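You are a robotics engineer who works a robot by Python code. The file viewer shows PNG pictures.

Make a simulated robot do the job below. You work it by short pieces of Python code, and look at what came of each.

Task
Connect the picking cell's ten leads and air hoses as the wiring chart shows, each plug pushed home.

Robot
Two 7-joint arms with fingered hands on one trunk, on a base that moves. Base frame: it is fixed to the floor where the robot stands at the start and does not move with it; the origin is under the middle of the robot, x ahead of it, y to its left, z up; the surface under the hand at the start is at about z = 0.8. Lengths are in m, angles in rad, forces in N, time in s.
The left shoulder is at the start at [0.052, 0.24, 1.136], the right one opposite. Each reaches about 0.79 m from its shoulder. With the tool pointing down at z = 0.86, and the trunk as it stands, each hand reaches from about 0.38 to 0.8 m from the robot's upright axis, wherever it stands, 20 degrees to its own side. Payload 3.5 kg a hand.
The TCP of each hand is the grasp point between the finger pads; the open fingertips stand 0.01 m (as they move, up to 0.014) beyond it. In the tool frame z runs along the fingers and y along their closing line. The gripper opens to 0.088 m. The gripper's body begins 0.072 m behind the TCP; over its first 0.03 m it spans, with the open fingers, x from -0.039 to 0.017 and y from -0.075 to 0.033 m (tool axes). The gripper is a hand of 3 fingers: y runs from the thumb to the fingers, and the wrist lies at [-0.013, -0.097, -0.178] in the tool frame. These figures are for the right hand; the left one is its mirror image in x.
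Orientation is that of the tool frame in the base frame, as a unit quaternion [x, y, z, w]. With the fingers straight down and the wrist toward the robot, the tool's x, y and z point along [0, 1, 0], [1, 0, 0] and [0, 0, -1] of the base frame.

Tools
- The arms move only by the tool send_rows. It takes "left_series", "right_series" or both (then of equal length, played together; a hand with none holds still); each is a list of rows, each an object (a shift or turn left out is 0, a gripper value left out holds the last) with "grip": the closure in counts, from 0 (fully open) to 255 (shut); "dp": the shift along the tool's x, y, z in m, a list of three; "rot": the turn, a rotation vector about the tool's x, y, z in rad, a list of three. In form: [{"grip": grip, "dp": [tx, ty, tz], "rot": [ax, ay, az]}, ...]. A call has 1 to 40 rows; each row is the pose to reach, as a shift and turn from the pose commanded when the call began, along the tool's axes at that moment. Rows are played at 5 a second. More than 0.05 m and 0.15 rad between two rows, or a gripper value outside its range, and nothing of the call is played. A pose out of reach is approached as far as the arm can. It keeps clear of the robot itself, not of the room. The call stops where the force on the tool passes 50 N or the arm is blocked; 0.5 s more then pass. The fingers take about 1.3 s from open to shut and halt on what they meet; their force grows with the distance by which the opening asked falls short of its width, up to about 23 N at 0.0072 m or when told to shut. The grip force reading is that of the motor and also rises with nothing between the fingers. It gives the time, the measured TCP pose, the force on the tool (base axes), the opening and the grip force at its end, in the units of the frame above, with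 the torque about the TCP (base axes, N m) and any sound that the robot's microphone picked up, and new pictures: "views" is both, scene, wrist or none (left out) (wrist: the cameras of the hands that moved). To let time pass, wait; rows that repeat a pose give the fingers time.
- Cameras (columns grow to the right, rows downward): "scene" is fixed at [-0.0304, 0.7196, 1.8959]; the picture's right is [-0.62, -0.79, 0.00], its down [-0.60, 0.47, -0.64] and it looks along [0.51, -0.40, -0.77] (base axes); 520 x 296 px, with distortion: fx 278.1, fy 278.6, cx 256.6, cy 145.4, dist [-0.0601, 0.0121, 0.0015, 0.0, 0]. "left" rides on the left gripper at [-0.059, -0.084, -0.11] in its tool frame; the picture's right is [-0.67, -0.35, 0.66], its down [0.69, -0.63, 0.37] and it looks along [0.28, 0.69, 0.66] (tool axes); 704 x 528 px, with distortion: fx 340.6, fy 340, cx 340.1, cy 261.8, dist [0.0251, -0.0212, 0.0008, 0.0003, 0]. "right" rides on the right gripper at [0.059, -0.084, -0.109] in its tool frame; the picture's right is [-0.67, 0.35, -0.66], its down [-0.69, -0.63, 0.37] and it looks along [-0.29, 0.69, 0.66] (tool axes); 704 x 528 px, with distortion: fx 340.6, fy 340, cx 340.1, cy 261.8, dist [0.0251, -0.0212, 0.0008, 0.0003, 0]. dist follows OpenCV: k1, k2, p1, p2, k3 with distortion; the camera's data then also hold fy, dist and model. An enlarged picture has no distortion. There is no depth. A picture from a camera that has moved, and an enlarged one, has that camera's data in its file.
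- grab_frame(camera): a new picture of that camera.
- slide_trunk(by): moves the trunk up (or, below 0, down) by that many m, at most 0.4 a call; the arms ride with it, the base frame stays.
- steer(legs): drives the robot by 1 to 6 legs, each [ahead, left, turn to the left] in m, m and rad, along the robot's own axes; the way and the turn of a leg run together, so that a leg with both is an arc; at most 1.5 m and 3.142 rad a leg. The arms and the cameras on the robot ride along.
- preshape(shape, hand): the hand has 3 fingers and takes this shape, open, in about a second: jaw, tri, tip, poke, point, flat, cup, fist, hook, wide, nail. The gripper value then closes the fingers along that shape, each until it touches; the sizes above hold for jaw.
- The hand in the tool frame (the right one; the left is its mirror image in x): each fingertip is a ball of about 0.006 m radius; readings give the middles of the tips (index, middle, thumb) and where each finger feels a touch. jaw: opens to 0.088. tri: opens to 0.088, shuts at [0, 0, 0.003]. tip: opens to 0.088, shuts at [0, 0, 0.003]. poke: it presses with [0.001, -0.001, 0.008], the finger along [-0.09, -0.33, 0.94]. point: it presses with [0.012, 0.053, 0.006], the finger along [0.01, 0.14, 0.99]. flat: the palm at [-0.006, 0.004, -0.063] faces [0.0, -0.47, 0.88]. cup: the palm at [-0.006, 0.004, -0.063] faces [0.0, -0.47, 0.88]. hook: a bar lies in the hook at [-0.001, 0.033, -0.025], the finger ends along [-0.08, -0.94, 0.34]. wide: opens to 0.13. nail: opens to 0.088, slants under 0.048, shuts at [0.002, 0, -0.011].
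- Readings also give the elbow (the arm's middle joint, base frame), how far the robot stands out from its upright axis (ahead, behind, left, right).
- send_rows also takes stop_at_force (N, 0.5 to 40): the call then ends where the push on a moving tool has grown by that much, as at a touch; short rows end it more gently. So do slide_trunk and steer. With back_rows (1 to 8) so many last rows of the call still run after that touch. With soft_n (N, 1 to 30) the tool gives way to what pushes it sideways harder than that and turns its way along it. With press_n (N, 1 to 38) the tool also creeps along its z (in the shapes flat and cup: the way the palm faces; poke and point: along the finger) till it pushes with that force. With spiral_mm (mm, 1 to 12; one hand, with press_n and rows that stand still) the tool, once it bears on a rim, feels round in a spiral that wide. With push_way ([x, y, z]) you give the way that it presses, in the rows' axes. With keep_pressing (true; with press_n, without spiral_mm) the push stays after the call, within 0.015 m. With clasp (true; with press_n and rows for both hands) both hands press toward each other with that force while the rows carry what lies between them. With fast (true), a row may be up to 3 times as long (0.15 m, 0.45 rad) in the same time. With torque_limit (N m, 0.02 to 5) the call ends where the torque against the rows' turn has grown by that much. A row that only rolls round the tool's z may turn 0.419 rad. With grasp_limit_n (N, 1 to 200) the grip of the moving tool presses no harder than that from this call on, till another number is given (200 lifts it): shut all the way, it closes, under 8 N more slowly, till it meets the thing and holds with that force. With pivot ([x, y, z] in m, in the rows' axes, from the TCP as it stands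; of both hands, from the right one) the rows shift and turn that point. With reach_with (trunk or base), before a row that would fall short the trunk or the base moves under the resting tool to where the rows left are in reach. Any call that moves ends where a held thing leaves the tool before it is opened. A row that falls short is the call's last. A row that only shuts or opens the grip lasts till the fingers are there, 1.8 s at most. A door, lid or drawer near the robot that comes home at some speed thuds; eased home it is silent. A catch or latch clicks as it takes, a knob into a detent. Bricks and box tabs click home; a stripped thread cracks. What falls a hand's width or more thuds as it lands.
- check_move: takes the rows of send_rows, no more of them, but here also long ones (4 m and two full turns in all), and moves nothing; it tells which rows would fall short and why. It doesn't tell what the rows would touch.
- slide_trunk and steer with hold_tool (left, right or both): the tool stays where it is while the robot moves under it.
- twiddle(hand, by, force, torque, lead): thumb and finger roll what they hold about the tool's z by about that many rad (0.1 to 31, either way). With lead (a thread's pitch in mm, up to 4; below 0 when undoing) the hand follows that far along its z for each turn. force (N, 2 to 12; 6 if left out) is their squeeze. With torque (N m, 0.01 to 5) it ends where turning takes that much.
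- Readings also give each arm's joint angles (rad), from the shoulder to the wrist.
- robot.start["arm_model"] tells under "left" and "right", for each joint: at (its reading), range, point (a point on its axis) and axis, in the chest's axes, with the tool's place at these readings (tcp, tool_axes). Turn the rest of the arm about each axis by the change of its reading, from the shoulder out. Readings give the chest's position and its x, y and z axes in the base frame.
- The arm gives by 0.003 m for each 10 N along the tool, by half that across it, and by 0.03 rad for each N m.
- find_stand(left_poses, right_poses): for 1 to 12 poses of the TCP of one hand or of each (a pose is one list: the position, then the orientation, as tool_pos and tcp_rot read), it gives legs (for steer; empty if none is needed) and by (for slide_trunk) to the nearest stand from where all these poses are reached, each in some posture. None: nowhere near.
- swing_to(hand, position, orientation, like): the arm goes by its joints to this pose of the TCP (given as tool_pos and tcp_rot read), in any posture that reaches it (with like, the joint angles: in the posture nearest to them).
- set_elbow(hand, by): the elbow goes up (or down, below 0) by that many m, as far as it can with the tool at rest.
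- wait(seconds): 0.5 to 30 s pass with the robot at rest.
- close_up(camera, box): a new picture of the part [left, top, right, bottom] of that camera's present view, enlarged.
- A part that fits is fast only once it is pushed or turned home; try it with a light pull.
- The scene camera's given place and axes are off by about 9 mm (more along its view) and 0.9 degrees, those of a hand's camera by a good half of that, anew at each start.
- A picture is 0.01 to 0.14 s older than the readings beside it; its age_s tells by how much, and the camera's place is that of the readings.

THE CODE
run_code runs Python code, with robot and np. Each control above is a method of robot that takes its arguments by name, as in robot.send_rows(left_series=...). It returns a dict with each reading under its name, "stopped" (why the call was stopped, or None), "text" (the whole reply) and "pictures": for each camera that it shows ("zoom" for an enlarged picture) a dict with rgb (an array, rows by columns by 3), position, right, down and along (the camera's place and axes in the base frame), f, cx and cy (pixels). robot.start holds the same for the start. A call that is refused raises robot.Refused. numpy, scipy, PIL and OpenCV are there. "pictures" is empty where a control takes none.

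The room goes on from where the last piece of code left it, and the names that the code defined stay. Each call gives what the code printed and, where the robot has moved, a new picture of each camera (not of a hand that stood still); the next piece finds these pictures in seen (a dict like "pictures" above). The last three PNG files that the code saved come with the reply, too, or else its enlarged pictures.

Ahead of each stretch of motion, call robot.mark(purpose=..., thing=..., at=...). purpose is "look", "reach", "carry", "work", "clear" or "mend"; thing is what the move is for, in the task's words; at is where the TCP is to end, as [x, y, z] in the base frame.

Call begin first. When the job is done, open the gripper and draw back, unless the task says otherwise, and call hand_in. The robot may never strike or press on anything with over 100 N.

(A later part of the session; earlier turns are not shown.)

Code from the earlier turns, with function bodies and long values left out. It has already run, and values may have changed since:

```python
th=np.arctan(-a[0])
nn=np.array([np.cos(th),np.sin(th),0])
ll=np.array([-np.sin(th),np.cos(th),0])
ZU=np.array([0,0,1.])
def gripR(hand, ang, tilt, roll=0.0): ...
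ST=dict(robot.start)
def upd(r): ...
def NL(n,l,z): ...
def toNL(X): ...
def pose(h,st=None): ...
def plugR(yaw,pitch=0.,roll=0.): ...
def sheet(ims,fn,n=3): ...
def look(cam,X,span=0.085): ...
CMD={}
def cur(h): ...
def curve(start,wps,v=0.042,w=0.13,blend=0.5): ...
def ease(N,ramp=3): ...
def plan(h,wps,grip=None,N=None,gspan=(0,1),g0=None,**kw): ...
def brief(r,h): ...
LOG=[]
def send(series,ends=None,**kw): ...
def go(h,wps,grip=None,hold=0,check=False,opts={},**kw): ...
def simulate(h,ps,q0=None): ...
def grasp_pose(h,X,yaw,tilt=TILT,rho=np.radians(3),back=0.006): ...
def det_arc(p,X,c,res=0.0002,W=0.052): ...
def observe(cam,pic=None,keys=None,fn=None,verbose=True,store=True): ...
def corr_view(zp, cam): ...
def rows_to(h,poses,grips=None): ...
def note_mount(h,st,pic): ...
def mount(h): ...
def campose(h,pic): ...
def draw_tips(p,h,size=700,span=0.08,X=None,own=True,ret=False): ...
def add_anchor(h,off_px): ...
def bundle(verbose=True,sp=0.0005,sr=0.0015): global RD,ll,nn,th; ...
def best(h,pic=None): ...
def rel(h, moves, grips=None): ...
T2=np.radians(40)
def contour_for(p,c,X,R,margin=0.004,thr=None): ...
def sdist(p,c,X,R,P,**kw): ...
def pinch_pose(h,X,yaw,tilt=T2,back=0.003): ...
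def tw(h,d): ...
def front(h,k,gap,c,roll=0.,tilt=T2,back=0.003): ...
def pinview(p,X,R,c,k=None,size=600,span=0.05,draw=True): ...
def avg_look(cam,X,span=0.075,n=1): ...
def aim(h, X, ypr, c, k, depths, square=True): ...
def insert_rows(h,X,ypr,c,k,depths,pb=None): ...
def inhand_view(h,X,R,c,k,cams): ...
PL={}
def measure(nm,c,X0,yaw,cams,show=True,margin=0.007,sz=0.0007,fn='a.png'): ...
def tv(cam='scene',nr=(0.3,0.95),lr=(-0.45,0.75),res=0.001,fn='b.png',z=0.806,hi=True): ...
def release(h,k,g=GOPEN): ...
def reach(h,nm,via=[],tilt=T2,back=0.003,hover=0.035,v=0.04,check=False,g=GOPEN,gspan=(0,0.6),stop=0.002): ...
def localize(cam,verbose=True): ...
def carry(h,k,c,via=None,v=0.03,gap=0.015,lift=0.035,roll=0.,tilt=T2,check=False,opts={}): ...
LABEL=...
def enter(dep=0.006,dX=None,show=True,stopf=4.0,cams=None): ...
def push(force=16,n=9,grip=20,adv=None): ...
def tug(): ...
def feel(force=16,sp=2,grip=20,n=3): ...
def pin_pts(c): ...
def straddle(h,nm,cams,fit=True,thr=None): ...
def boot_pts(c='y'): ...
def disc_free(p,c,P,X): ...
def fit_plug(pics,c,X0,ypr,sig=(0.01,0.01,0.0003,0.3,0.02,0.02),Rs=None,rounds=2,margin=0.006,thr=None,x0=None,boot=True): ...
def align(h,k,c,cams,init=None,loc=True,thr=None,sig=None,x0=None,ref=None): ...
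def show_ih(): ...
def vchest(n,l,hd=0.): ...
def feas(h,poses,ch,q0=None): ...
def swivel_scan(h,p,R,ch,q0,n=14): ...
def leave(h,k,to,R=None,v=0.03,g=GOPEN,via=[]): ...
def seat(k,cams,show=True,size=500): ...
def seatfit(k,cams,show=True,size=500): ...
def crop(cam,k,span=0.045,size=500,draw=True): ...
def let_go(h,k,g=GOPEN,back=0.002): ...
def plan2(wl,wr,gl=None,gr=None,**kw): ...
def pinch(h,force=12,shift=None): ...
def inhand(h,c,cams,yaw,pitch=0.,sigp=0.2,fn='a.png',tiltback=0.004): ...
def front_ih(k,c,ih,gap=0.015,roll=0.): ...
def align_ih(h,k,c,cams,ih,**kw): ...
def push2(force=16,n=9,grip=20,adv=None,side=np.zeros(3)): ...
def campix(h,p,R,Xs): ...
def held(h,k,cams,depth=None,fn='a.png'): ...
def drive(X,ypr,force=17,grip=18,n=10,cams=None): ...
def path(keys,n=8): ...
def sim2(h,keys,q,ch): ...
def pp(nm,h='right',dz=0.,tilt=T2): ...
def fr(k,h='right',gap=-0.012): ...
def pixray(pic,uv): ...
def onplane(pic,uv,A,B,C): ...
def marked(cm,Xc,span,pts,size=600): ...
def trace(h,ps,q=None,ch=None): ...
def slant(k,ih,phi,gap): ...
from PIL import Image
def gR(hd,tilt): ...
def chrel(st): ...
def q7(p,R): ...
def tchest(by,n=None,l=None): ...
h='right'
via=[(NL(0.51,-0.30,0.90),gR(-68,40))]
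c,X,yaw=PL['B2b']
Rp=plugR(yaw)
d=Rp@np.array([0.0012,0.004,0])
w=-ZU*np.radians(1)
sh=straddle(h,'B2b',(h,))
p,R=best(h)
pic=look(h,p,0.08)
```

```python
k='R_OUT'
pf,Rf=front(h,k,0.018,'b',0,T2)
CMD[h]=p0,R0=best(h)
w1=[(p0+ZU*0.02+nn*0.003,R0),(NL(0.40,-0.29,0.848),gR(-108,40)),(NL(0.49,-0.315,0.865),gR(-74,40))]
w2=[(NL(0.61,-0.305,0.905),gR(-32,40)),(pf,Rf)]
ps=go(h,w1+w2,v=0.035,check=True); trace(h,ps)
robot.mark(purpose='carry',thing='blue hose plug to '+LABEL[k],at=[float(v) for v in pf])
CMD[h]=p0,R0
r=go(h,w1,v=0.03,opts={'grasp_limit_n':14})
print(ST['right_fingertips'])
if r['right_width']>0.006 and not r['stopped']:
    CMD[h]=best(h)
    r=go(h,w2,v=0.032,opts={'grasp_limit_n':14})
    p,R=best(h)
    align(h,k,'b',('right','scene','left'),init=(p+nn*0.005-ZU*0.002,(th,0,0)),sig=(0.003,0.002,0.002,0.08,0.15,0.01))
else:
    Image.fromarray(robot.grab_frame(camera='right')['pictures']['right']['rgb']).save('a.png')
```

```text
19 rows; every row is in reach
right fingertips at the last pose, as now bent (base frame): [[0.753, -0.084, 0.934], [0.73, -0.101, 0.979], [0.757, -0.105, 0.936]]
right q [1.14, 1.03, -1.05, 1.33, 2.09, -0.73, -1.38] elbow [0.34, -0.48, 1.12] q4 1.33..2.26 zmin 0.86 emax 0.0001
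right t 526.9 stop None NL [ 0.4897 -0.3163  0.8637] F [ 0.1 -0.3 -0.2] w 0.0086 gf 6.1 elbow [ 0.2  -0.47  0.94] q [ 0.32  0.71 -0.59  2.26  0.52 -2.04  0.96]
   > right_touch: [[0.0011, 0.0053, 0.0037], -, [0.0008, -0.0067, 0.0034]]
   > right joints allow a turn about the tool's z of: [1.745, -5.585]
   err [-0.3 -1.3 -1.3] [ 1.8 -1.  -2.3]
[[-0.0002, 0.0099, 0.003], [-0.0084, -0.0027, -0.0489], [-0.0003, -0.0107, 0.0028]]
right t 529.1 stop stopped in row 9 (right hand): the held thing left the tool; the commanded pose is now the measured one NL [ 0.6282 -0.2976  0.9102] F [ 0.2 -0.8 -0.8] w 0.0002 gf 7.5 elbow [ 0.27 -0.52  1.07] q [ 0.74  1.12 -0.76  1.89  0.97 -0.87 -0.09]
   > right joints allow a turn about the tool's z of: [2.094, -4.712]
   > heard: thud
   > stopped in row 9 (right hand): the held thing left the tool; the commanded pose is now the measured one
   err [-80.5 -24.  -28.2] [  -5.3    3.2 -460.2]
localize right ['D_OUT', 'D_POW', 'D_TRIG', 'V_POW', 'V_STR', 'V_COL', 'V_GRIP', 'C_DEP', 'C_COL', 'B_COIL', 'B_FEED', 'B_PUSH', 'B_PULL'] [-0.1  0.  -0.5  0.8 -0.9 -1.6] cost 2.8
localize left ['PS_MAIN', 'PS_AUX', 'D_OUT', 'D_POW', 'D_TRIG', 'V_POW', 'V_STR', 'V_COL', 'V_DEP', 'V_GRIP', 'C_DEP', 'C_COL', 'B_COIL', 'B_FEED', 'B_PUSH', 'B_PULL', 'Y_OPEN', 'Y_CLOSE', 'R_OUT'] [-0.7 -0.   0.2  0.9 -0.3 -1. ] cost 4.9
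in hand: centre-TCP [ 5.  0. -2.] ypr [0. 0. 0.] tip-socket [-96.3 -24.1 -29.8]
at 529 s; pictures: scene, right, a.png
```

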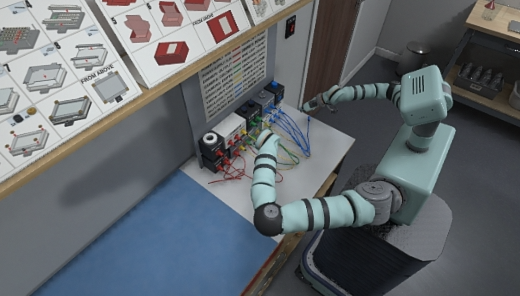

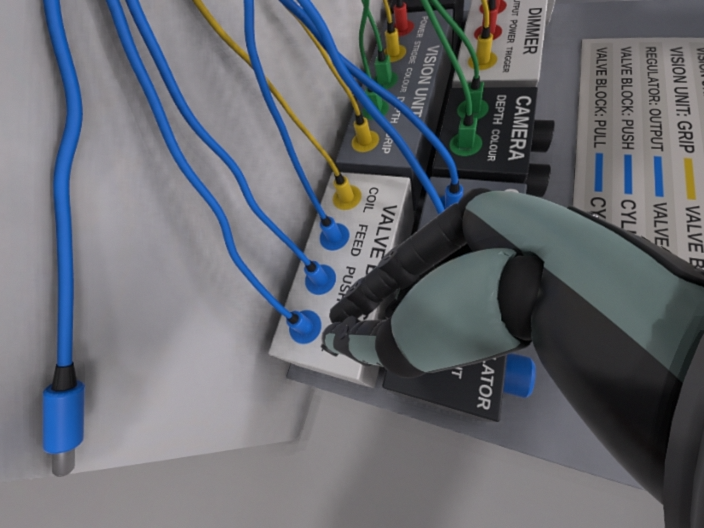

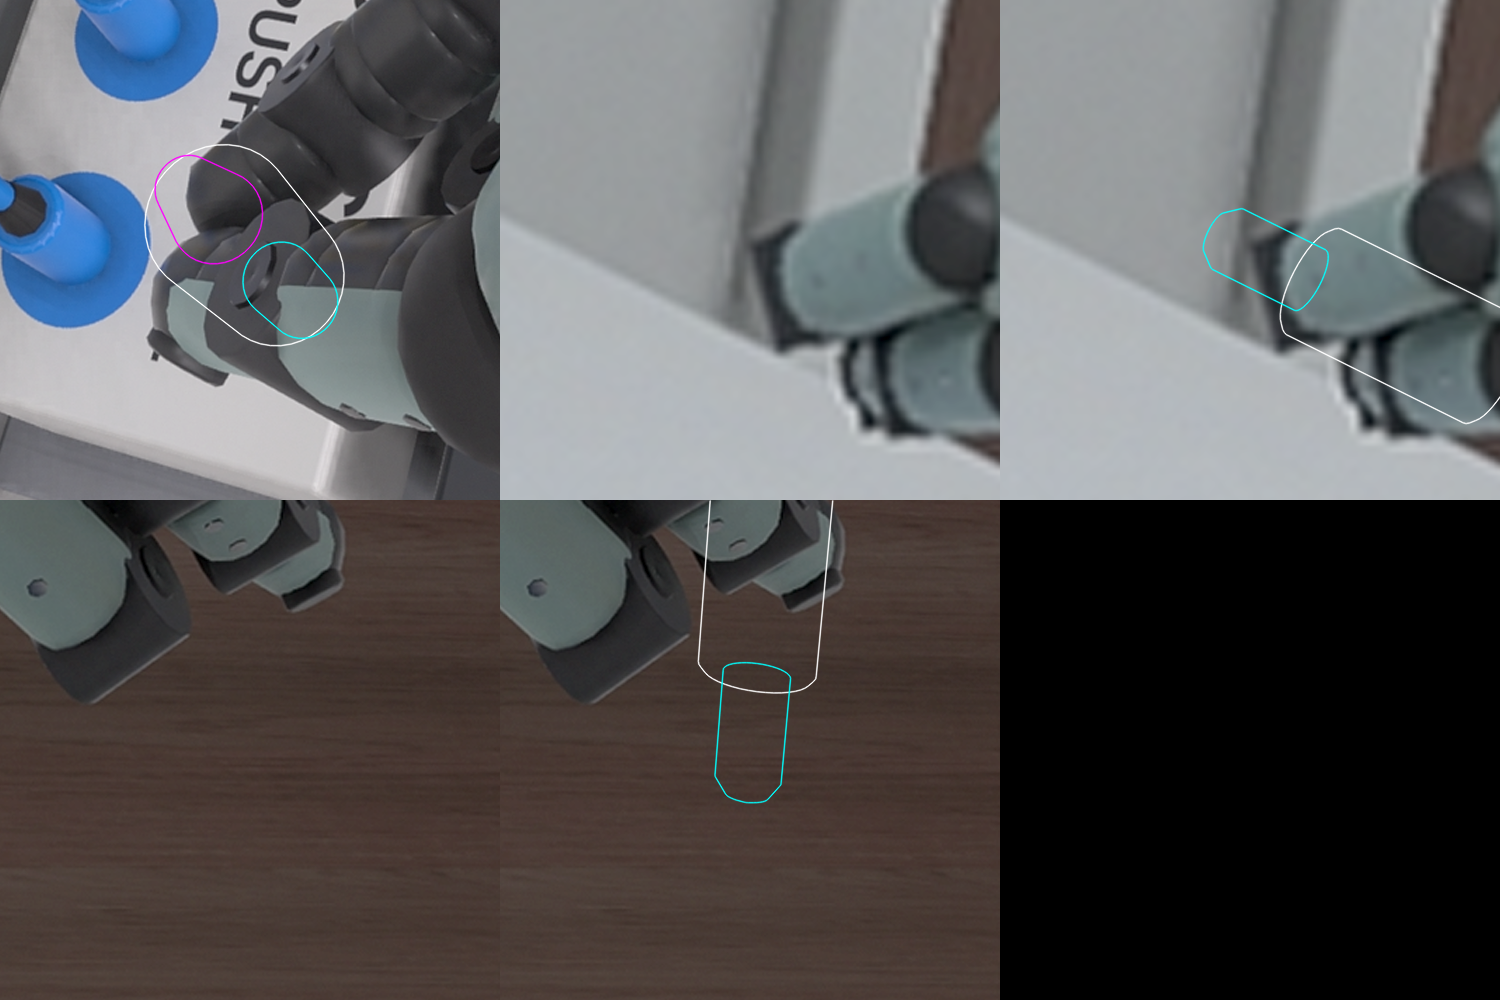

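```python
tv(lr=(-0.45,0.15),nr=(0.3,0.8),res=0.0006)
a=robot.grab_frame(camera='left')['pictures']['left']['rgb']; b=robot.grab_frame(camera='right')['pictures']['right']['rgb']
Image.fromarray(np.hstack([a,b])).save('c.png')
z=robot.close_up(camera='scene',box=[260,100,340,170])['pictures']['zoom']['rgb']; Image.fromarray(z).resize((960,840)).save('a.png')
```

```text
at 529 s; pictures: b.png, c.png, a.png
```

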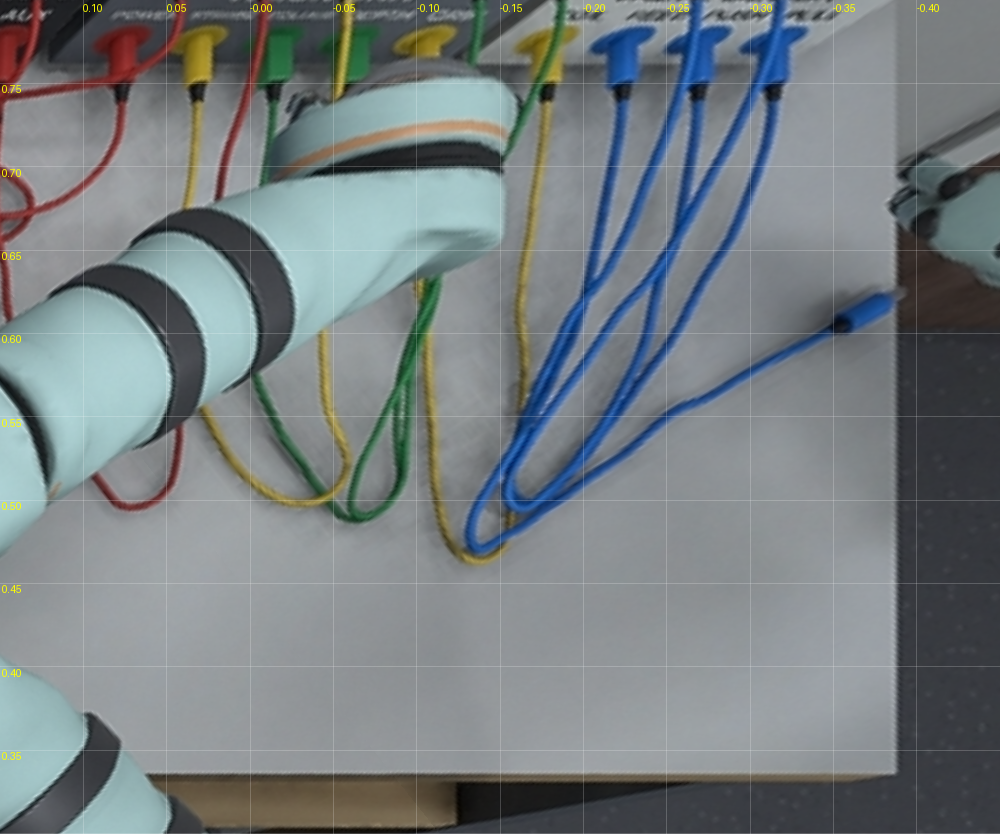

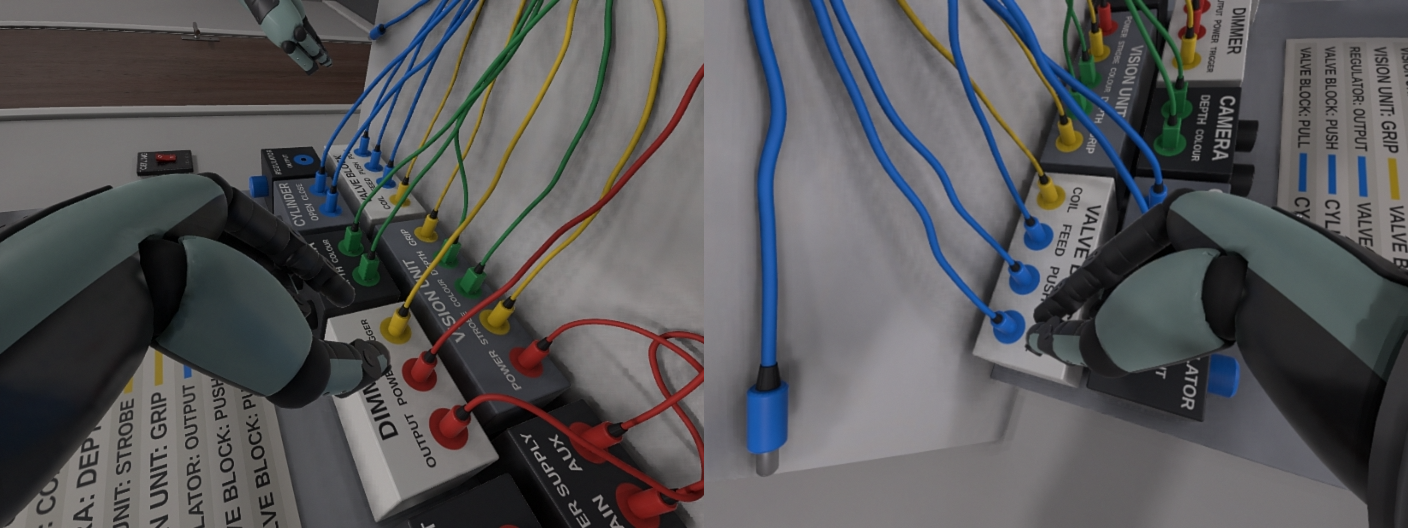

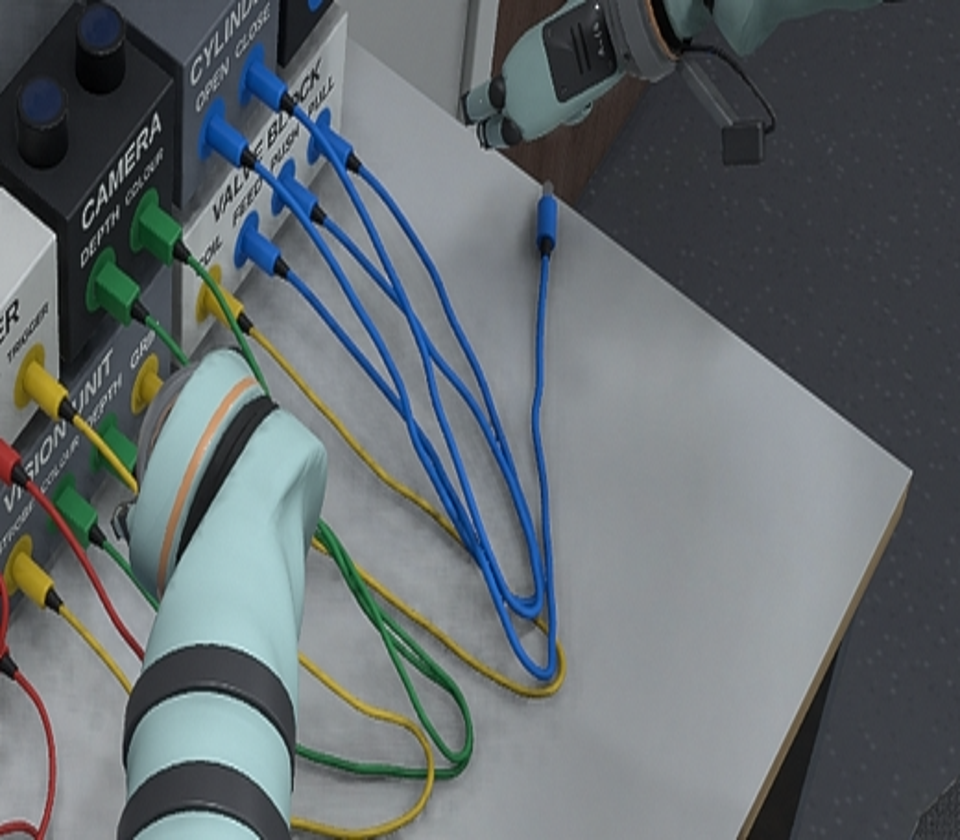

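```python
ims=measure('B2b','b',NL(0.615,-0.371,0.808),th+np.radians(-62),('right','scene','left'),margin=0.007)
for r_ in LOG[-75:]:
    for h_ in ('right',):
        t=r_.get(h_+'_touch')
        if t is not None or (r_['stopped'] and 'left the tool' in r_['stopped']):
            p_,R_=pose(h_,r_); ft=r_[h_+'_fingertips']
            print(r_['clock'],np.round(toNL(p_),3).tolist(),'hd %.0f'%np.degrees(np.arctan2(R_[1,2],R_[0,2])-th),'w',r_[h_+'_width'],'gf',r_[h_+'_gripper_force'],'touch',t,'tips',ft[0],ft[2],(r_['stopped'] or '')[:60])
```

```text
B2b NL [ 0.6107 -0.3657  0.8074] yaw rel -61.2
330.4 [0.648, -0.255, 0.809] hd -70 w 0.0124 gf 12.1 touch [[0.0001, 0.0078, 0.0041], None, [0.0001, -0.0063, 0.0015]] tips [0.0, 0.0096, 0.0028] [0.0007, -0.0103, 0.0021] 
333.2 [0.71, -0.15, 0.937] hd 0 w 0.0125 gf 11.9 touch [[0.0006, 0.0069, 0.0022], None, [-0.0004, -0.0056, 0.002]] tips [0.0, 0.0096, 0.0028] [0.0007, -0.0103, 0.0021] 
336.0 [0.729, -0.15, 0.942] hd 3 w 0.0126 gf 11.8 touch [[0.0003, 0.0071, 0.0025], None, [0.0012, -0.0056, 0.0016]] tips [0.0, 0.0096, 0.0028] [0.001, -0.0106, 0.0018] 
338.5 [0.741, -0.152, 0.941] hd 3 w 0.0126 gf 18.3 touch [[0.0022, 0.0077, 0.003], None, [0.002, -0.0071, 0.0014]] tips [0.0013, 0.0106, 0.0028] [0.002, -0.0101, 0.0018] 
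348.6 [0.52, -0.252, 0.809] hd -89 w 0.0157 gf 11.9 touch [[0.0009, 0.0065, 0.0035], None, [0.0008, -0.0084, 0.0034]] tips [0.0012, 0.0094, 0.0019] [0.0002, -0.0103, 0.0018] 
352.3 [0.709, -0.282, 0.838] hd -0 w 0.0121 gf 5.6 touch [[0.0009, 0.0056, 0.0034], None, [-0.0001, -0.0068, 0.0031]] tips [0.0017, 0.0103, 0.0028] [-0.0007, -0.0121, 0.0015] 
355.2 [0.73, -0.283, 0.842] hd 2 w 0.0111 gf 11.5 touch [[0.0005, 0.0073, 0.0031], None, [0.0009, -0.0069, 0.002]] tips [0.0017, 0.0103, 0.0028] [0.0011, -0.0116, 0.0017] stopped in row 10 (right hand): the force on the tool change
357.4 [0.741, -0.285, 0.842] hd 2 w 0.0101 gf 17.7 touch [[0.0023, 0.0079, 0.0025], None, [0.0024, -0.0058, 0.0015]] tips [0.0019, 0.0098, 0.0029] [0.0018, -0.0101, 0.0019] 
367.0 [0.469, -0.01, 0.81] hd -93 w 0.0225 gf 0.1 touch [[0.0016, 0.0187, 0.0097], None, [0.0034, -0.0219, 0.0099]] tips [-0.0001, 0.0177, 0.0025] [-0.0001, -0.019, 0.0028] 
369.5 [0.471, -0.011, 0.809] hd -93 w 0.0159 gf 12.4 touch [[0.0025, 0.0095, 0.0044], None, [0.0003, -0.0073, 0.0017]] tips [0.0009, 0.0107, 0.0023] [-0.0003, -0.0108, 0.0009] 
373.6 [0.691, -0.202, 0.843] hd -0 w 0.0 gf 3.7 touch None tips [0.0009, 0.0066, 0.0041] [0.0002, -0.0055, 0.0019] stopped in row 18 (right hand): the held thing left the tool
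394.6 [0.569, -0.305, 0.809] hd -73 w 0.0151 gf 11.9 touch [[0.0015, 0.0081, 0.0038], None, [0.0005, -0.0061, 0.0018]] tips [0.0, 0.0118, 0.0018] [0.0001, -0.0093, 0.0011] 
395.7 [0.57, -0.305, 0.832] hd -72 w 0.0151 gf 11.5 touch [[-0.0005, 0.009, 0.0018], None, [0.0, -0.0061, 0.0023]] tips [0.0, 0.0118, 0.0018] [0.0001, -0.0093, 0.0011] 
398.1 [0.634, -0.224, 0.867] hd -14 w 0.0139 gf 13.9 touch [[-0.0004, 0.0078, 0.0025], None, [-0.0006, -0.0059, 0.0014]] tips [0.0, 0.0118, 0.0018] [0.0, -0.0098, 0.002] 
400.2 [0.709, -0.197, 0.839] hd -0 w 0.0126 gf 13.4 touch [[0.0, 0.0085, 0.0019], None, [0.0011, -0.0059, 0.0015]] tips [0.0001, 0.0107, 0.003] [0.0009, -0.0103, 0.0014] 
402.5 [0.731, -0.197, 0.841] hd 3 w 0.0135 gf 14.5 touch [[0.001, 0.0068, 0.0018], None, [-0.0001, -0.0063, 0.0017]] tips [0.0014, 0.0098, 0.0019] [0.0009, -0.0103, 0.0014] 
404.9 [0.744, -0.197, 0.841] hd 3 w 0.0137 gf 17.8 touch [[0.0012, 0.0076, 0.0016], None, [0.0024, -0.0056, 0.0017]] tips [0.0014, 0.0098, 0.0019] [0.0029, -0.0093, 0.0003] 
420.9 [0.601, 0.298, 0.809] hd -38 w 0.0142 gf 11.8 touch [[0.0002, 0.0089, 0.0041], None, [0.0, -0.0068, 0.0025]] tips [0.0003, 0.0103, 0.0039] [-0.0001, -0.0112, 0.003] 
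422.4 [0.601, 0.296, 0.854] hd -39 w 0.0129 gf 6.1 touch [[0.0007, 0.0071, 0.0031], None, [0.0005, -0.0061, 0.0016]] tips [0.0003, 0.0103, 0.0039] [-0.0001, -0.0112, 0.003] 
427.5 [0.571, -0.108, 1.036] hd 0 w 0.0106 gf 7.8 touch [[0.0009, 0.007, 0.0028], None, [0.0004, -0.0063, 0.002]] tips [0.0014, 0.0113, 0.003] [0.0013, -0.0114, 0.002] 
433.2 [0.707, -0.241, 0.842] hd 2 w 0.0098 gf 6.9 touch [[0.0005, 0.0068, 0.0028], None, [-0.0001, -0.007, 0.002]] tips [-0.0004, 0.0111, 0.0032] [-0.0005, -0.0109, 0.0015] 
436.0 [0.729, -0.241, 0.842] hd 2 w 0.0124 gf 15.0 touch [[0.001, 0.0077, 0.0028], None, [0.0012, -0.007, 0.0017]] tips [0.0018, 0.01, 0.003] [0.0008, -0.0106, 0.0017] 
440.7 [0.745, -0.242, 0.843] hd 2 w 0.0091 gf 17.0 touch [[0.0035, 0.0084, 0.0031], None, [0.0037, -0.0052, 0.0016]] tips [0.0029, 0.0076, 0.0028] [0.004, -0.0062, 0.0009] 
444.9 [0.732, -0.239, 0.838] hd -0 w 0.014 gf 17.2 touch [[0.001, 0.0069, 0.0017], None, [0.0003, -0.0064, 0.0011]] tips [0.0007, 0.0097, 0.0023] [-0.0001, -0.0102, 0.0024] 
446.9 [0.745, -0.241, 0.833] hd -0 w 0.0143 gf 18.6 touch [[0.0042, 0.0048, -0.004], None, [0.0017, -0.0034, -0.004]] tips [0.005, 0.0036, -0.0004] [0.0036, -0.0051, 0.0] 
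497.9 [0.672, -0.347, 0.811] hd -48 w 0.0093 gf 14.1 touch [[0.0011, 0.0068, 0.0053], None, [0.0003, -0.0069, 0.0017]] tips [0.0008, 0.0094, 0.0032] [0.0001, -0.0115, 0.0019] 
499.9 [0.672, -0.314, 0.884] hd -35 w 0.008 gf 6.2 touch [[0.0012, 0.0061, 0.0033], None, [0.0014, -0.0081, 0.002]] tips [0.0011, 0.0083, 0.0041] [0.002, -0.0111, 0.0032] 
501.8 [0.708, -0.194, 0.937] hd -0 w 0.0088 gf 6.3 touch [[0.0005, 0.0057, 0.0031], None, [-0.0012, -0.007, 0.0022]] tips [0.001, 0.0086, 0.0032] [-0.0017, -0.0118, 0.0023] 
505.3 [0.728, -0.194, 0.942] hd 10 w 0.0088 gf 11.6 touch [[0.0013, 0.004, 0.002], None, [-0.0006, -0.0088, 0.0019]] tips [0.0009, 0.0073, 0.0031] [0.0006, -0.0103, 0.0021] stopped in row 9 (right hand): the force on the tool changed
508.0 [0.734, -0.193, 0.939] hd 5 w 0.0068 gf 14.5 touch [[0.0037, 0.0036, 0.0026], None, [0.0007, -0.0101, 0.0018]] tips [0.0042, 0.0078, 0.0026] [0.0009, -0.0099, 0.0013] stopped in row 9 (right hand): the force on the tool changed
510.4 [0.746, -0.192, 0.943] hd 5 w 0.006 gf 17.3 touch [[0.001, 0.0038, 0.0026], None, [0.0026, -0.0093, 0.0024]] tips [0.0009, 0.0072, 0.0033] [0.0028, -0.0086, 0.0021] 
524.5 [0.358, -0.268, 0.81] hd -126 w 0.0126 gf 14.1 touch [[0.0013, 0.0069, 0.0041], None, [-0.0003, -0.0087, 0.0027]] tips [0.0004, 0.0084, 0.0029] [0.0003, -0.0124, 0.0009] 
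526.9 [0.49, -0.316, 0.864] hd -74 w 0.0086 gf 6.1 touch [[0.0011, 0.0053, 0.0037], None, [0.0008, -0.0067, 0.0034]] tips [-0.0002, 0.0099, 0.003] [-0.0003, -0.0107, 0.0028] 
529.1 [0.628, -0.298, 0.91] hd -27 w 0.0002 gf 7.5 touch None tips [0.0009, 0.0051, 0.0044] [-0.0003, -0.0059, 0.003] stopped in row 9 (right hand): the held thing left the tool;
at 529 s; pictures: a.png
```

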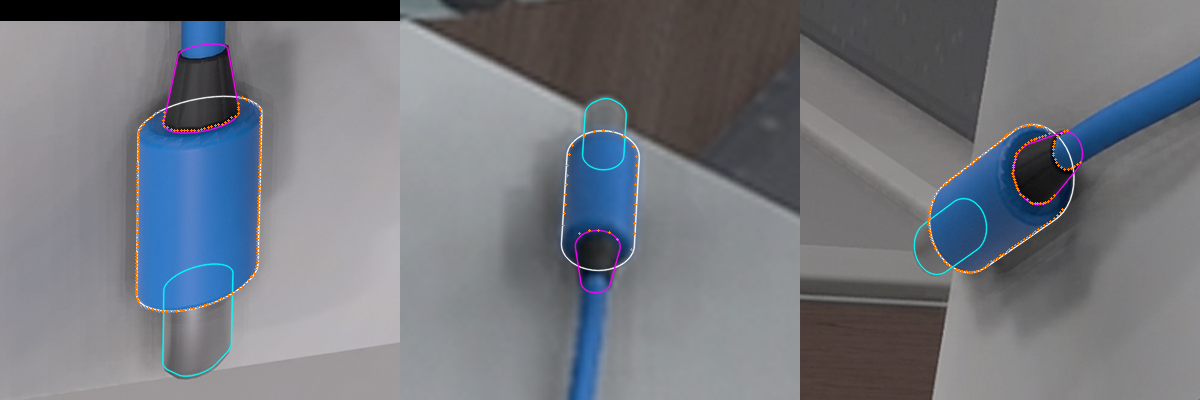

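```python
prev=None
for r_ in LOG:
    for h_ in ('right','left'):
        t=r_.get(h_+'_touch')
        if t is None or t[0] is None or t[2] is None: continue
        p_,R_=pose(h_,r_)
        mf=r_.get(h_+'_mean force')
        if r_[h_+'_gripper_force']<3: continue
        tag='PINCH' if p_[2]<0.813 else '     '
        if tag=='PINCH' or prev==(h_,'PINCH'):
            print(tag,h_[0],r_['clock'],'z %.4f'%p_[2],'tilt %.0f'%np.degrees(np.arccos(-R_[2,2])),'roll %.1f'%np.degrees(np.arcsin(R_[2,1])),'w',r_[h_+'_width'],'gf',r_[h_+'_gripper_force'],'Fz',r_[h_+'_ft_force'][2],mf and mf[2],'touch z',t[0][2],t[2][2],'x',t[0][0],t[2][0],'ymid %.4f'%((t[0][1]+t[2][1])/2))
        prev=(h_,tag.strip())
Image.fromarray(b).save('a.png')
```

```text
PINCH r 24.2 z 0.8093 tilt 40 roll 0.1 w 0.0146 gf 11.5 Fz 1.9 0.77 touch z 0.0035 0.0018 x 0.0005 0.0001 ymid 0.0006
      r 26.2 z 0.8408 tilt 40 roll 0.3 w 0.0146 gf 11.8 Fz -0.3 None touch z 0.0027 0.0028 x 0.0006 0.0013 ymid 0.0006
PINCH r 42.6 z 0.8102 tilt 40 roll -0.2 w 0.0096 gf 11.8 Fz 3.1 1.69 touch z 0.0036 0.0023 x 0.0011 -0.0001 ymid -0.0012
      r 44.3 z 0.8393 tilt 40 roll 0.5 w 0.0096 gf 12.0 Fz -0.1 None touch z 0.0023 0.0019 x 0.0012 -0.0003 ymid -0.0006
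PINCH r 75.6 z 0.8094 tilt 40 roll 0.2 w 0.0137 gf 11.9 Fz 1.9 1.17 touch z 0.0028 0.0019 x 0.0014 0.0003 ymid 0.0000
      r 77.6 z 0.8409 tilt 40 roll 0.0 w 0.0129 gf 12.0 Fz -0.2 None touch z 0.0031 0.0024 x 0.001 0.0 ymid -0.0001
PINCH r 92.5 z 0.8086 tilt 40 roll 0.0 w 0.0152 gf 12.5 Fz 2.7 1.69 touch z 0.0036 0.0007 x 0.0005 0.0003 ymid 0.0020
      r 95.0 z 0.9385 tilt 40 roll -0.1 w 0.0117 gf 4.9 Fz -0.4 None touch z 0.0038 0.0019 x 0.0011 -0.0003 ymid 0.0007
PINCH r 115.0 z 0.8098 tilt 36 roll -0.1 w 0.0134 gf 12.5 Fz 3.1 1.65 touch z 0.0043 0.0018 x 0.0009 -0.0003 ymid 0.0011
      r 119.8 z 0.8375 tilt 41 roll -19.9 w 0.0126 gf 11.6 Fz 0.5 None touch z 0.0029 0.002 x 0.0035 0.0021 ymid 0.0007
PINCH l 149.4 z 0.8108 tilt 36 roll 0.2 w 0.0129 gf 12.2 Fz 1.7 1.29 touch z 0.0032 0.0017 x -0.0003 0.0006 ymid 0.0004
      l 154.1 z 0.8401 tilt 36 roll 0.1 w 0.0123 gf 11.8 Fz -0.5 None touch z 0.0028 0.0019 x -0.0003 0.0005 ymid 0.0000
PINCH r 168.1 z 0.8098 tilt 40 roll 0.1 w 0.0174 gf 12.0 Fz 3.6 1.8 touch z 0.0038 0.0006 x 0.0017 -0.0005 ymid 0.0014
      r 171.7 z 0.9854 tilt 40 roll -0.1 w 0.0114 gf 5.6 Fz -0.4 None touch z 0.0032 0.0032 x 0.0019 -0.0002 ymid 0.0000
PINCH l 177.7 z 0.8094 tilt 40 roll 0.1 w 0.0143 gf 11.8 Fz 3.3 1.67 touch z 0.0019 0.0021 x -0.0006 -0.0006 ymid 0.0013
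PINCH r 218.1 z 0.8093 tilt 40 roll -0.2 w 0.0142 gf 11.9 Fz 3.2 2.54 touch z 0.0038 0.0012 x 0.0014 -0.0002 ymid 0.0006
      r 222.7 z 0.8359 tilt 41 roll -10.0 w 0.0118 gf 5.6 Fz -0.1 None touch z 0.0027 0.0019 x 0.0001 0.001 ymid -0.0006
PINCH r 235.8 z 0.8096 tilt 40 roll 0.0 w 0.0153 gf 8.1 Fz 3.4 1.78 touch z 0.0042 0.0019 x 0.0024 -0.0002 ymid 0.0001
      r 239.5 z 0.9369 tilt 40 roll 0.1 w 0.0104 gf 5.9 Fz -0.1 None touch z 0.0028 0.0019 x 0.0009 0.0005 ymid -0.0004
PINCH r 252.8 z 0.8100 tilt 40 roll -0.0 w 0.0137 gf 11.5 Fz 3.3 1.75 touch z 0.0027 0.0033 x 0.0006 -0.0003 ymid 0.0004
      r 256.4 z 0.8360 tilt 40 roll 0.2 w 0.0129 gf 11.7 Fz 0.3 None touch z 0.0022 0.0028 x 0.0013 0.001 ymid 0.0003
PINCH r 268.6 z 0.8099 tilt 40 roll 0.3 w 0.0126 gf 11.3 Fz 3.1 1.31 touch z 0.005 0.0022 x 0.0013 -0.0001 ymid 0.0011
      r 271.4 z 0.9372 tilt 40 roll -0.1 w 0.0126 gf 11.7 Fz -0.3 None touch z 0.003 0.0031 x 0.0016 0.0013 ymid 0.0007
PINCH l 283.5 z 0.8092 tilt 40 roll -0.1 w 0.0135 gf 12.2 Fz 2.4 1.47 touch z 0.0046 0.0016 x -0.001 0.0001 ymid 0.0010
      l 287.2 z 0.9393 tilt 40 roll 0.0 w 0.0114 gf 5.4 Fz 0.0 None touch z 0.003 0.0031 x 0.0002 -0.0011 ymid 0.0016
PINCH l 316.1 z 0.8104 tilt 40 roll -0.1 w 0.013 gf 11.8 Fz 3.3 2.14 touch z 0.0049 0.0019 x -0.0008 -0.0001 ymid 0.0005
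      l 319.2 z 0.9364 tilt 40 roll -0.0 w 0.0104 gf 5.8 Fz 0.1 None touch z 0.0032 0.0028 x -0.0007 -0.001 ymid -0.0006
PINCH r 330.4 z 0.8089 tilt 40 roll -0.2 w 0.0124 gf 12.1 Fz 1.9 1.33 touch z 0.0041 0.0015 x 0.0001 0.0001 ymid 0.0007
      r 333.2 z 0.9372 tilt 40 roll 0.1 w 0.0125 gf 11.9 Fz -0.2 None touch z 0.0022 0.002 x 0.0006 -0.0004 ymid 0.0006
PINCH r 348.6 z 0.8087 tilt 40 roll -0.1 w 0.0157 gf 11.9 Fz 1.4 1.95 touch z 0.0035 0.0034 x 0.0009 0.0008 ymid -0.0009
      r 352.3 z 0.8381 tilt 40 roll -0.1 w 0.0121 gf 5.6 Fz -0.6 None touch z 0.0034 0.0031 x 0.0009 -0.0001 ymid -0.0006
PINCH r 369.5 z 0.8094 tilt 40 roll 0.0 w 0.0159 gf 12.4 Fz 3.5 2.19 touch z 0.0044 0.0017 x 0.0025 0.0003 ymid 0.0011
PINCH r 394.6 z 0.8090 tilt 40 roll 0.0 w 0.0151 gf 11.9 Fz 2.3 1.55 touch z 0.0038 0.0018 x 0.0015 0.0005 ymid 0.0010
      r 395.7 z 0.8318 tilt 39 roll 0.1 w 0.0151 gf 11.5 Fz 0.6 None touch z 0.0018 0.0023 x -0.0005 0.0 ymid 0.0014
PINCH l 413.2 z 0.8095 tilt 40 roll 0.3 w 0.0147 gf 12.0 Fz 2.2 1.86 touch z 0.0042 0.0009 x -0.0008 0.0001 ymid 0.0004
      l 415.1 z 0.9319 tilt 40 roll 0.1 w 0.0126 gf 5.7 Fz -1.0 None touch z 0.003 0.0022 x -0.0012 0.0001 ymid 0.0001
PINCH r 420.9 z 0.8093 tilt 40 roll 0.2 w 0.0142 gf 11.8 Fz 2.1 1.83 touch z 0.0041 0.0025 x 0.0002 0.0 ymid 0.0011
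PINCH r 497.9 z 0.8107 tilt 40 roll -0.0 w 0.0093 gf 14.1 Fz 3.9 2.17 touch z 0.0053 0.0017 x 0.0011 0.0003 ymid -0.0001
      r 499.9 z 0.8841 tilt 40 roll -0.3 w 0.008 gf 6.2 Fz -0.8 None touch z 0.0033 0.002 x 0.0012 0.0014 ymid -0.0010
PINCH r 524.5 z 0.8104 tilt 40 roll 0.1 w 0.0126 gf 14.1 Fz 4.5 2.33 touch z 0.0041 0.0027 x 0.0013 -0.0003 ymid -0.0009
      r 526.9 z 0.8637 tilt 40 roll 0.1 w 0.0086 gf 6.1 Fz -0.2 None touch z 0.0037 0.0034 x 0.0011 0.0008 ymid -0.0007
at 529 s; pictures: a.png
```

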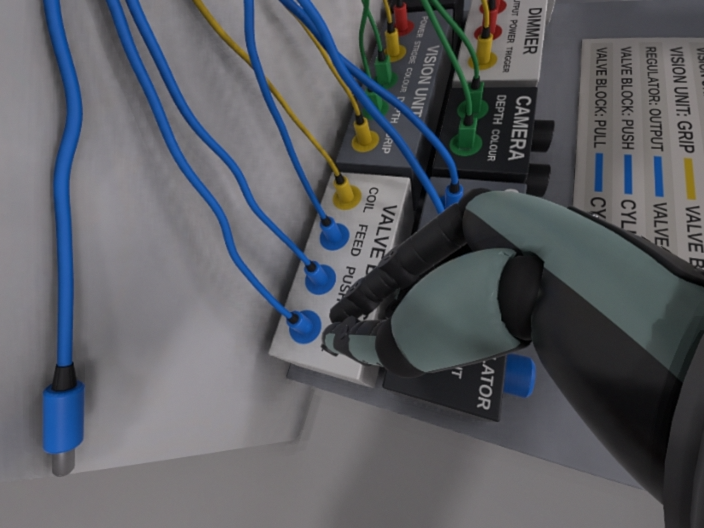

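```python
c,X,yaw=PL['B2b']; a_=np.array([np.cos(yaw),np.sin(yaw),0])
pg,_=pinch_pose(h,X,yaw,T2,0.004); Rg=gripR(h,yaw,T2,np.radians(3))
print('thumb lower by',(Rg@np.array([0,0.021,0]))[2])
CMD[h]=best(h)
wps=[(pg+ZU*0.04,Rg),(pg+ZU*0.006,Rg)]
ps=go(h,wps,grip=191,check=True,v=0.035,gspan=(0,0.6)); trace(h,ps)
robot.mark(purpose='mend',thing='blue hose plug for REGULATOR OUTPUT, dropped on the bench',at=[float(v) for v in pg])
r=go(h,wps,grip=191,v=0.03,gspan=(0,0.55))
sh=straddle(h,'B2b',(h,)); print(np.round(toNL(sh)*1000,1))
```

```text
thumb lower by 0.0010990550811018204
8 rows; every row is in reach
right fingertips at the last pose, as now bent (base frame): [[0.684, -0.199, 0.812], [0.662, -0.19, 0.851], [0.676, -0.206, 0.812]]
right q [0.48, 0.85, -0.63, 1.79, 0.38, -1.2, 0.57] elbow [0.24, -0.49, 0.98] q4 1.79..1.90 zmin 0.98 emax 0.0002
right t 531.2 stop None NL [ 0.6072 -0.3611  0.8154] F [-0.9  0.6 -0.1] w 0.0224 gf 0.2 elbow [ 0.23 -0.49  0.98] q [ 0.46  0.84 -0.62  1.8   0.37 -1.21  0.56]
   > right joints allow a turn about the tool's z of: [2.618, -4.887]
   err [-1.5  1.  -0.1] [-4.2  4.3 -2.2]
refit [ 0.6119 -0.366   0.8077] -61.3
tips vs plug [[-4.4, 15.9, 6.1], [-4.8, -18.7, 5.1]] hand yaw -58.0
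[ 2.9 -2.5  0. ]
at 531 s; pictures: scene, right, a.png
```

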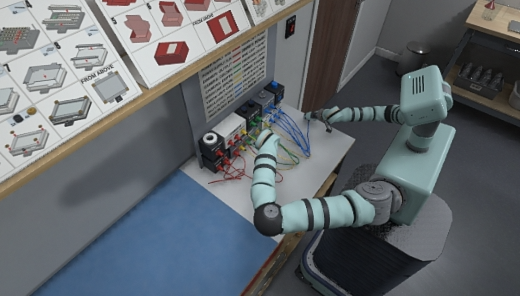

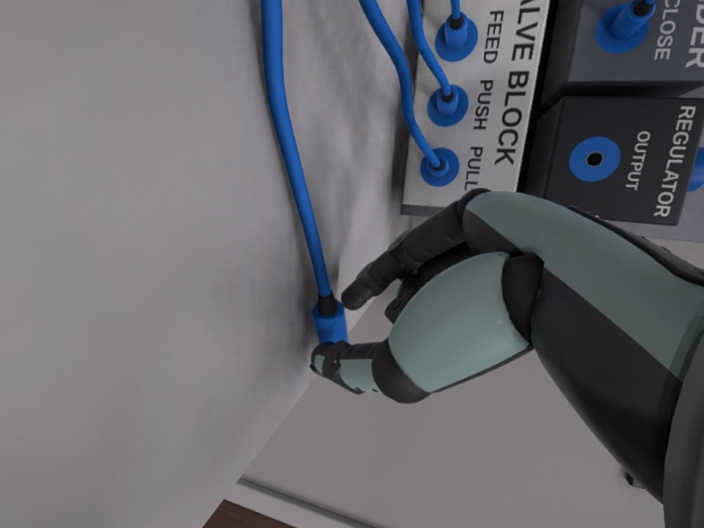

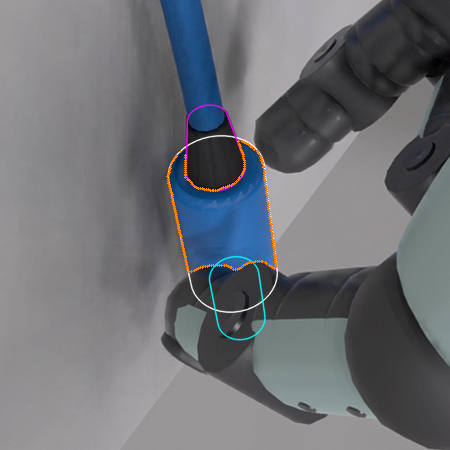

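```python
Rp=plugR(PL['B2b'][2]); d=Rp@np.array([0.0015,0.0003,0])+ZU*min(0,0.812-best(h)[0][2])
r=send({h:rel(h,[d*0.7]+[d]*8,[204,None,None,None,None,None,225,255,255])},press_n=3.5,push_way=tw(h,-ZU),grasp_limit_n=12)
print('tips',ST[h+'_fingertips'])
pf,Rf=front(h,k,0.018,'b',0,T2)
robot.mark(purpose='carry',thing='blue hose plug to '+LABEL[k],at=[float(v) for v in pf])
r=send({h:rel(h,[ZU*0.004,ZU*0.011+ll*0.001,ZU*0.02+ll*0.004])})
print('tips',ST[h+'_fingertips'])
p,R=best(h); pic=look(h,p,0.08); Image.fromarray(pic['rgb']).resize((600,600)).save('a.png')
```

```text
right t 534.3 stop None NL [ 0.6094 -0.3616  0.8088] F [0.9 0.2 1.4] w 0.0136 gf 9.8 elbow [ 0.23 -0.49  0.98] q [ 0.46  0.83 -0.62  1.78  0.35 -1.18  0.56]
   > left_mean force: [-0.01, -0.02, 0.03]
   > right_mean force: [-0.18, 0.2, 2.86]
   > right_touch: [[-0.0007, 0.0082, 0.0029], -, [-0.0011, -0.0065, 0.0031]]
   > right joints allow a turn about the tool's z of: [2.618, -4.887]
tips [[0.0005, 0.0112, 0.0019], [-0.007, -0.0015, -0.0491], [-0.002, -0.0102, 0.0022]]
right t 535.4 stop None NL [ 0.61   -0.3569  0.8288] F [-0.1 -0.7 -1.1] w 0.0125 gf 5.0 elbow [ 0.23 -0.49  0.98] q [ 0.48  0.85 -0.6   1.83  0.41 -1.25  0.56]
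   > right_touch: [[0.0002, 0.0069, 0.0029], -, [-0.0004, -0.0069, 0.0032]]
   > right joints allow a turn about the tool's z of: [2.618, -4.887]
tips [[0.0009, 0.0109, 0.0026], [-0.007, -0.0015, -0.0491], [-0.0003, -0.0103, 0.0018]]
at 536 s; pictures: scene, right, a.png
```

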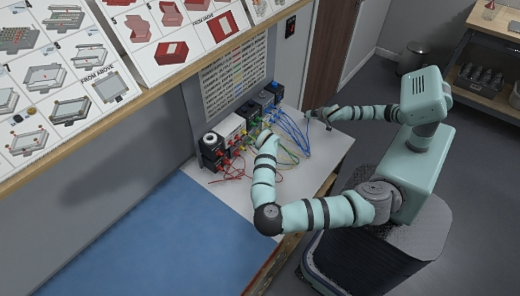

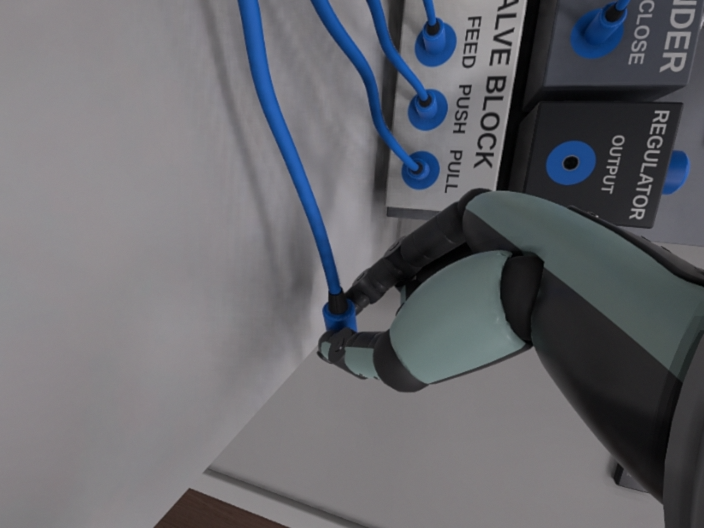

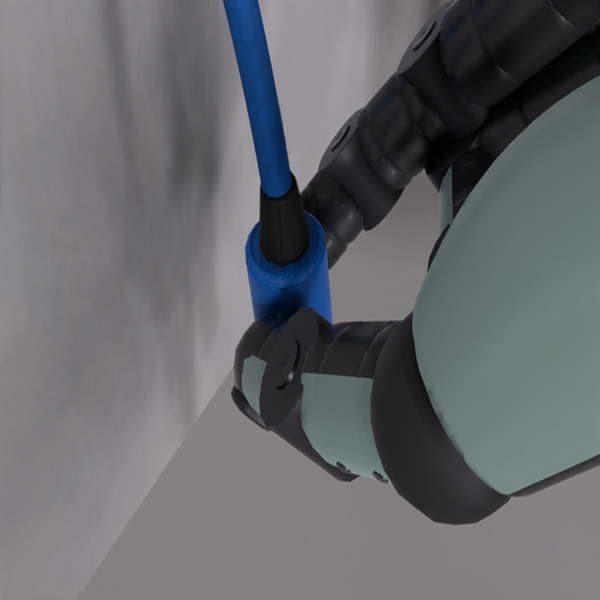

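```python
CMD[h]=best(h)
r=go(h,[(NL(0.648,-0.318,0.888),gripR(h,th+np.radians(-38),T2,np.radians(2))),(pf,Rf)],v=0.028)
if r['right_width']>0.005 and not r['stopped']:
    p,R=best(h)
    align(h,k,'b',('right','scene','left'),init=(p+nn*0.005-ZU*0.002,(th,0,0)),sig=(0.003,0.002,0.002,0.08,0.15,0.01))
else:
    tv(lr=(-0.45,0.15),nr=(0.3,0.8),res=0.0007)
```

```text
right t 538.0 stop None NL [ 0.7091 -0.2741  0.9378] F [0.4 0.8 1.4] w 0.0099 gf 6.3 elbow [ 0.34 -0.49  1.1 ] q [ 1.05  1.01 -0.9   1.35  2.   -0.81 -1.32]
   > right_touch: [[0.0014, 0.0068, 0.0034], -, [-0.0011, -0.0067, 0.0034]]
   > right joints allow a turn about the tool's z of: [0.349, -4.363]
   err [ 0.4 -0.5 -0.6] [ 6.4 -0.4  4.9]
localize right ['RL_IN', 'PS_MAIN', 'PS_AUX', 'D_OUT', 'D_POW', 'D_TRIG', 'V_STR', 'V_COL', 'V_DEP', 'V_GRIP', 'C_DEP', 'C_COL', 'B_FEED', 'B_PUSH', 'B_PULL', 'R_OUT'] [-0.1  0.9 -0.4 -1.3 -0.1 -0.2] cost 9.2
localize left ['PS_MAIN', 'PS_AUX', 'D_OUT', 'D_POW', 'D_TRIG', 'V_POW', 'V_STR', 'V_COL', 'V_DEP', 'V_GRIP', 'C_DEP', 'C_COL', 'B_COIL', 'B_FEED', 'B_PUSH', 'B_PULL', 'Y_OPEN', 'Y_CLOSE', 'R_OUT'] [-0.2  0.4  0.4  1.5 -1.  -0.2] cost 5.1
in hand: centre-TCP [ 3.9 -0.2 -2.1] ypr [ 0.8 11.2 -0. ] tip-socket [-18.1   0.1   2.1]
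at 539 s; pictures: scene, right, a.png
```

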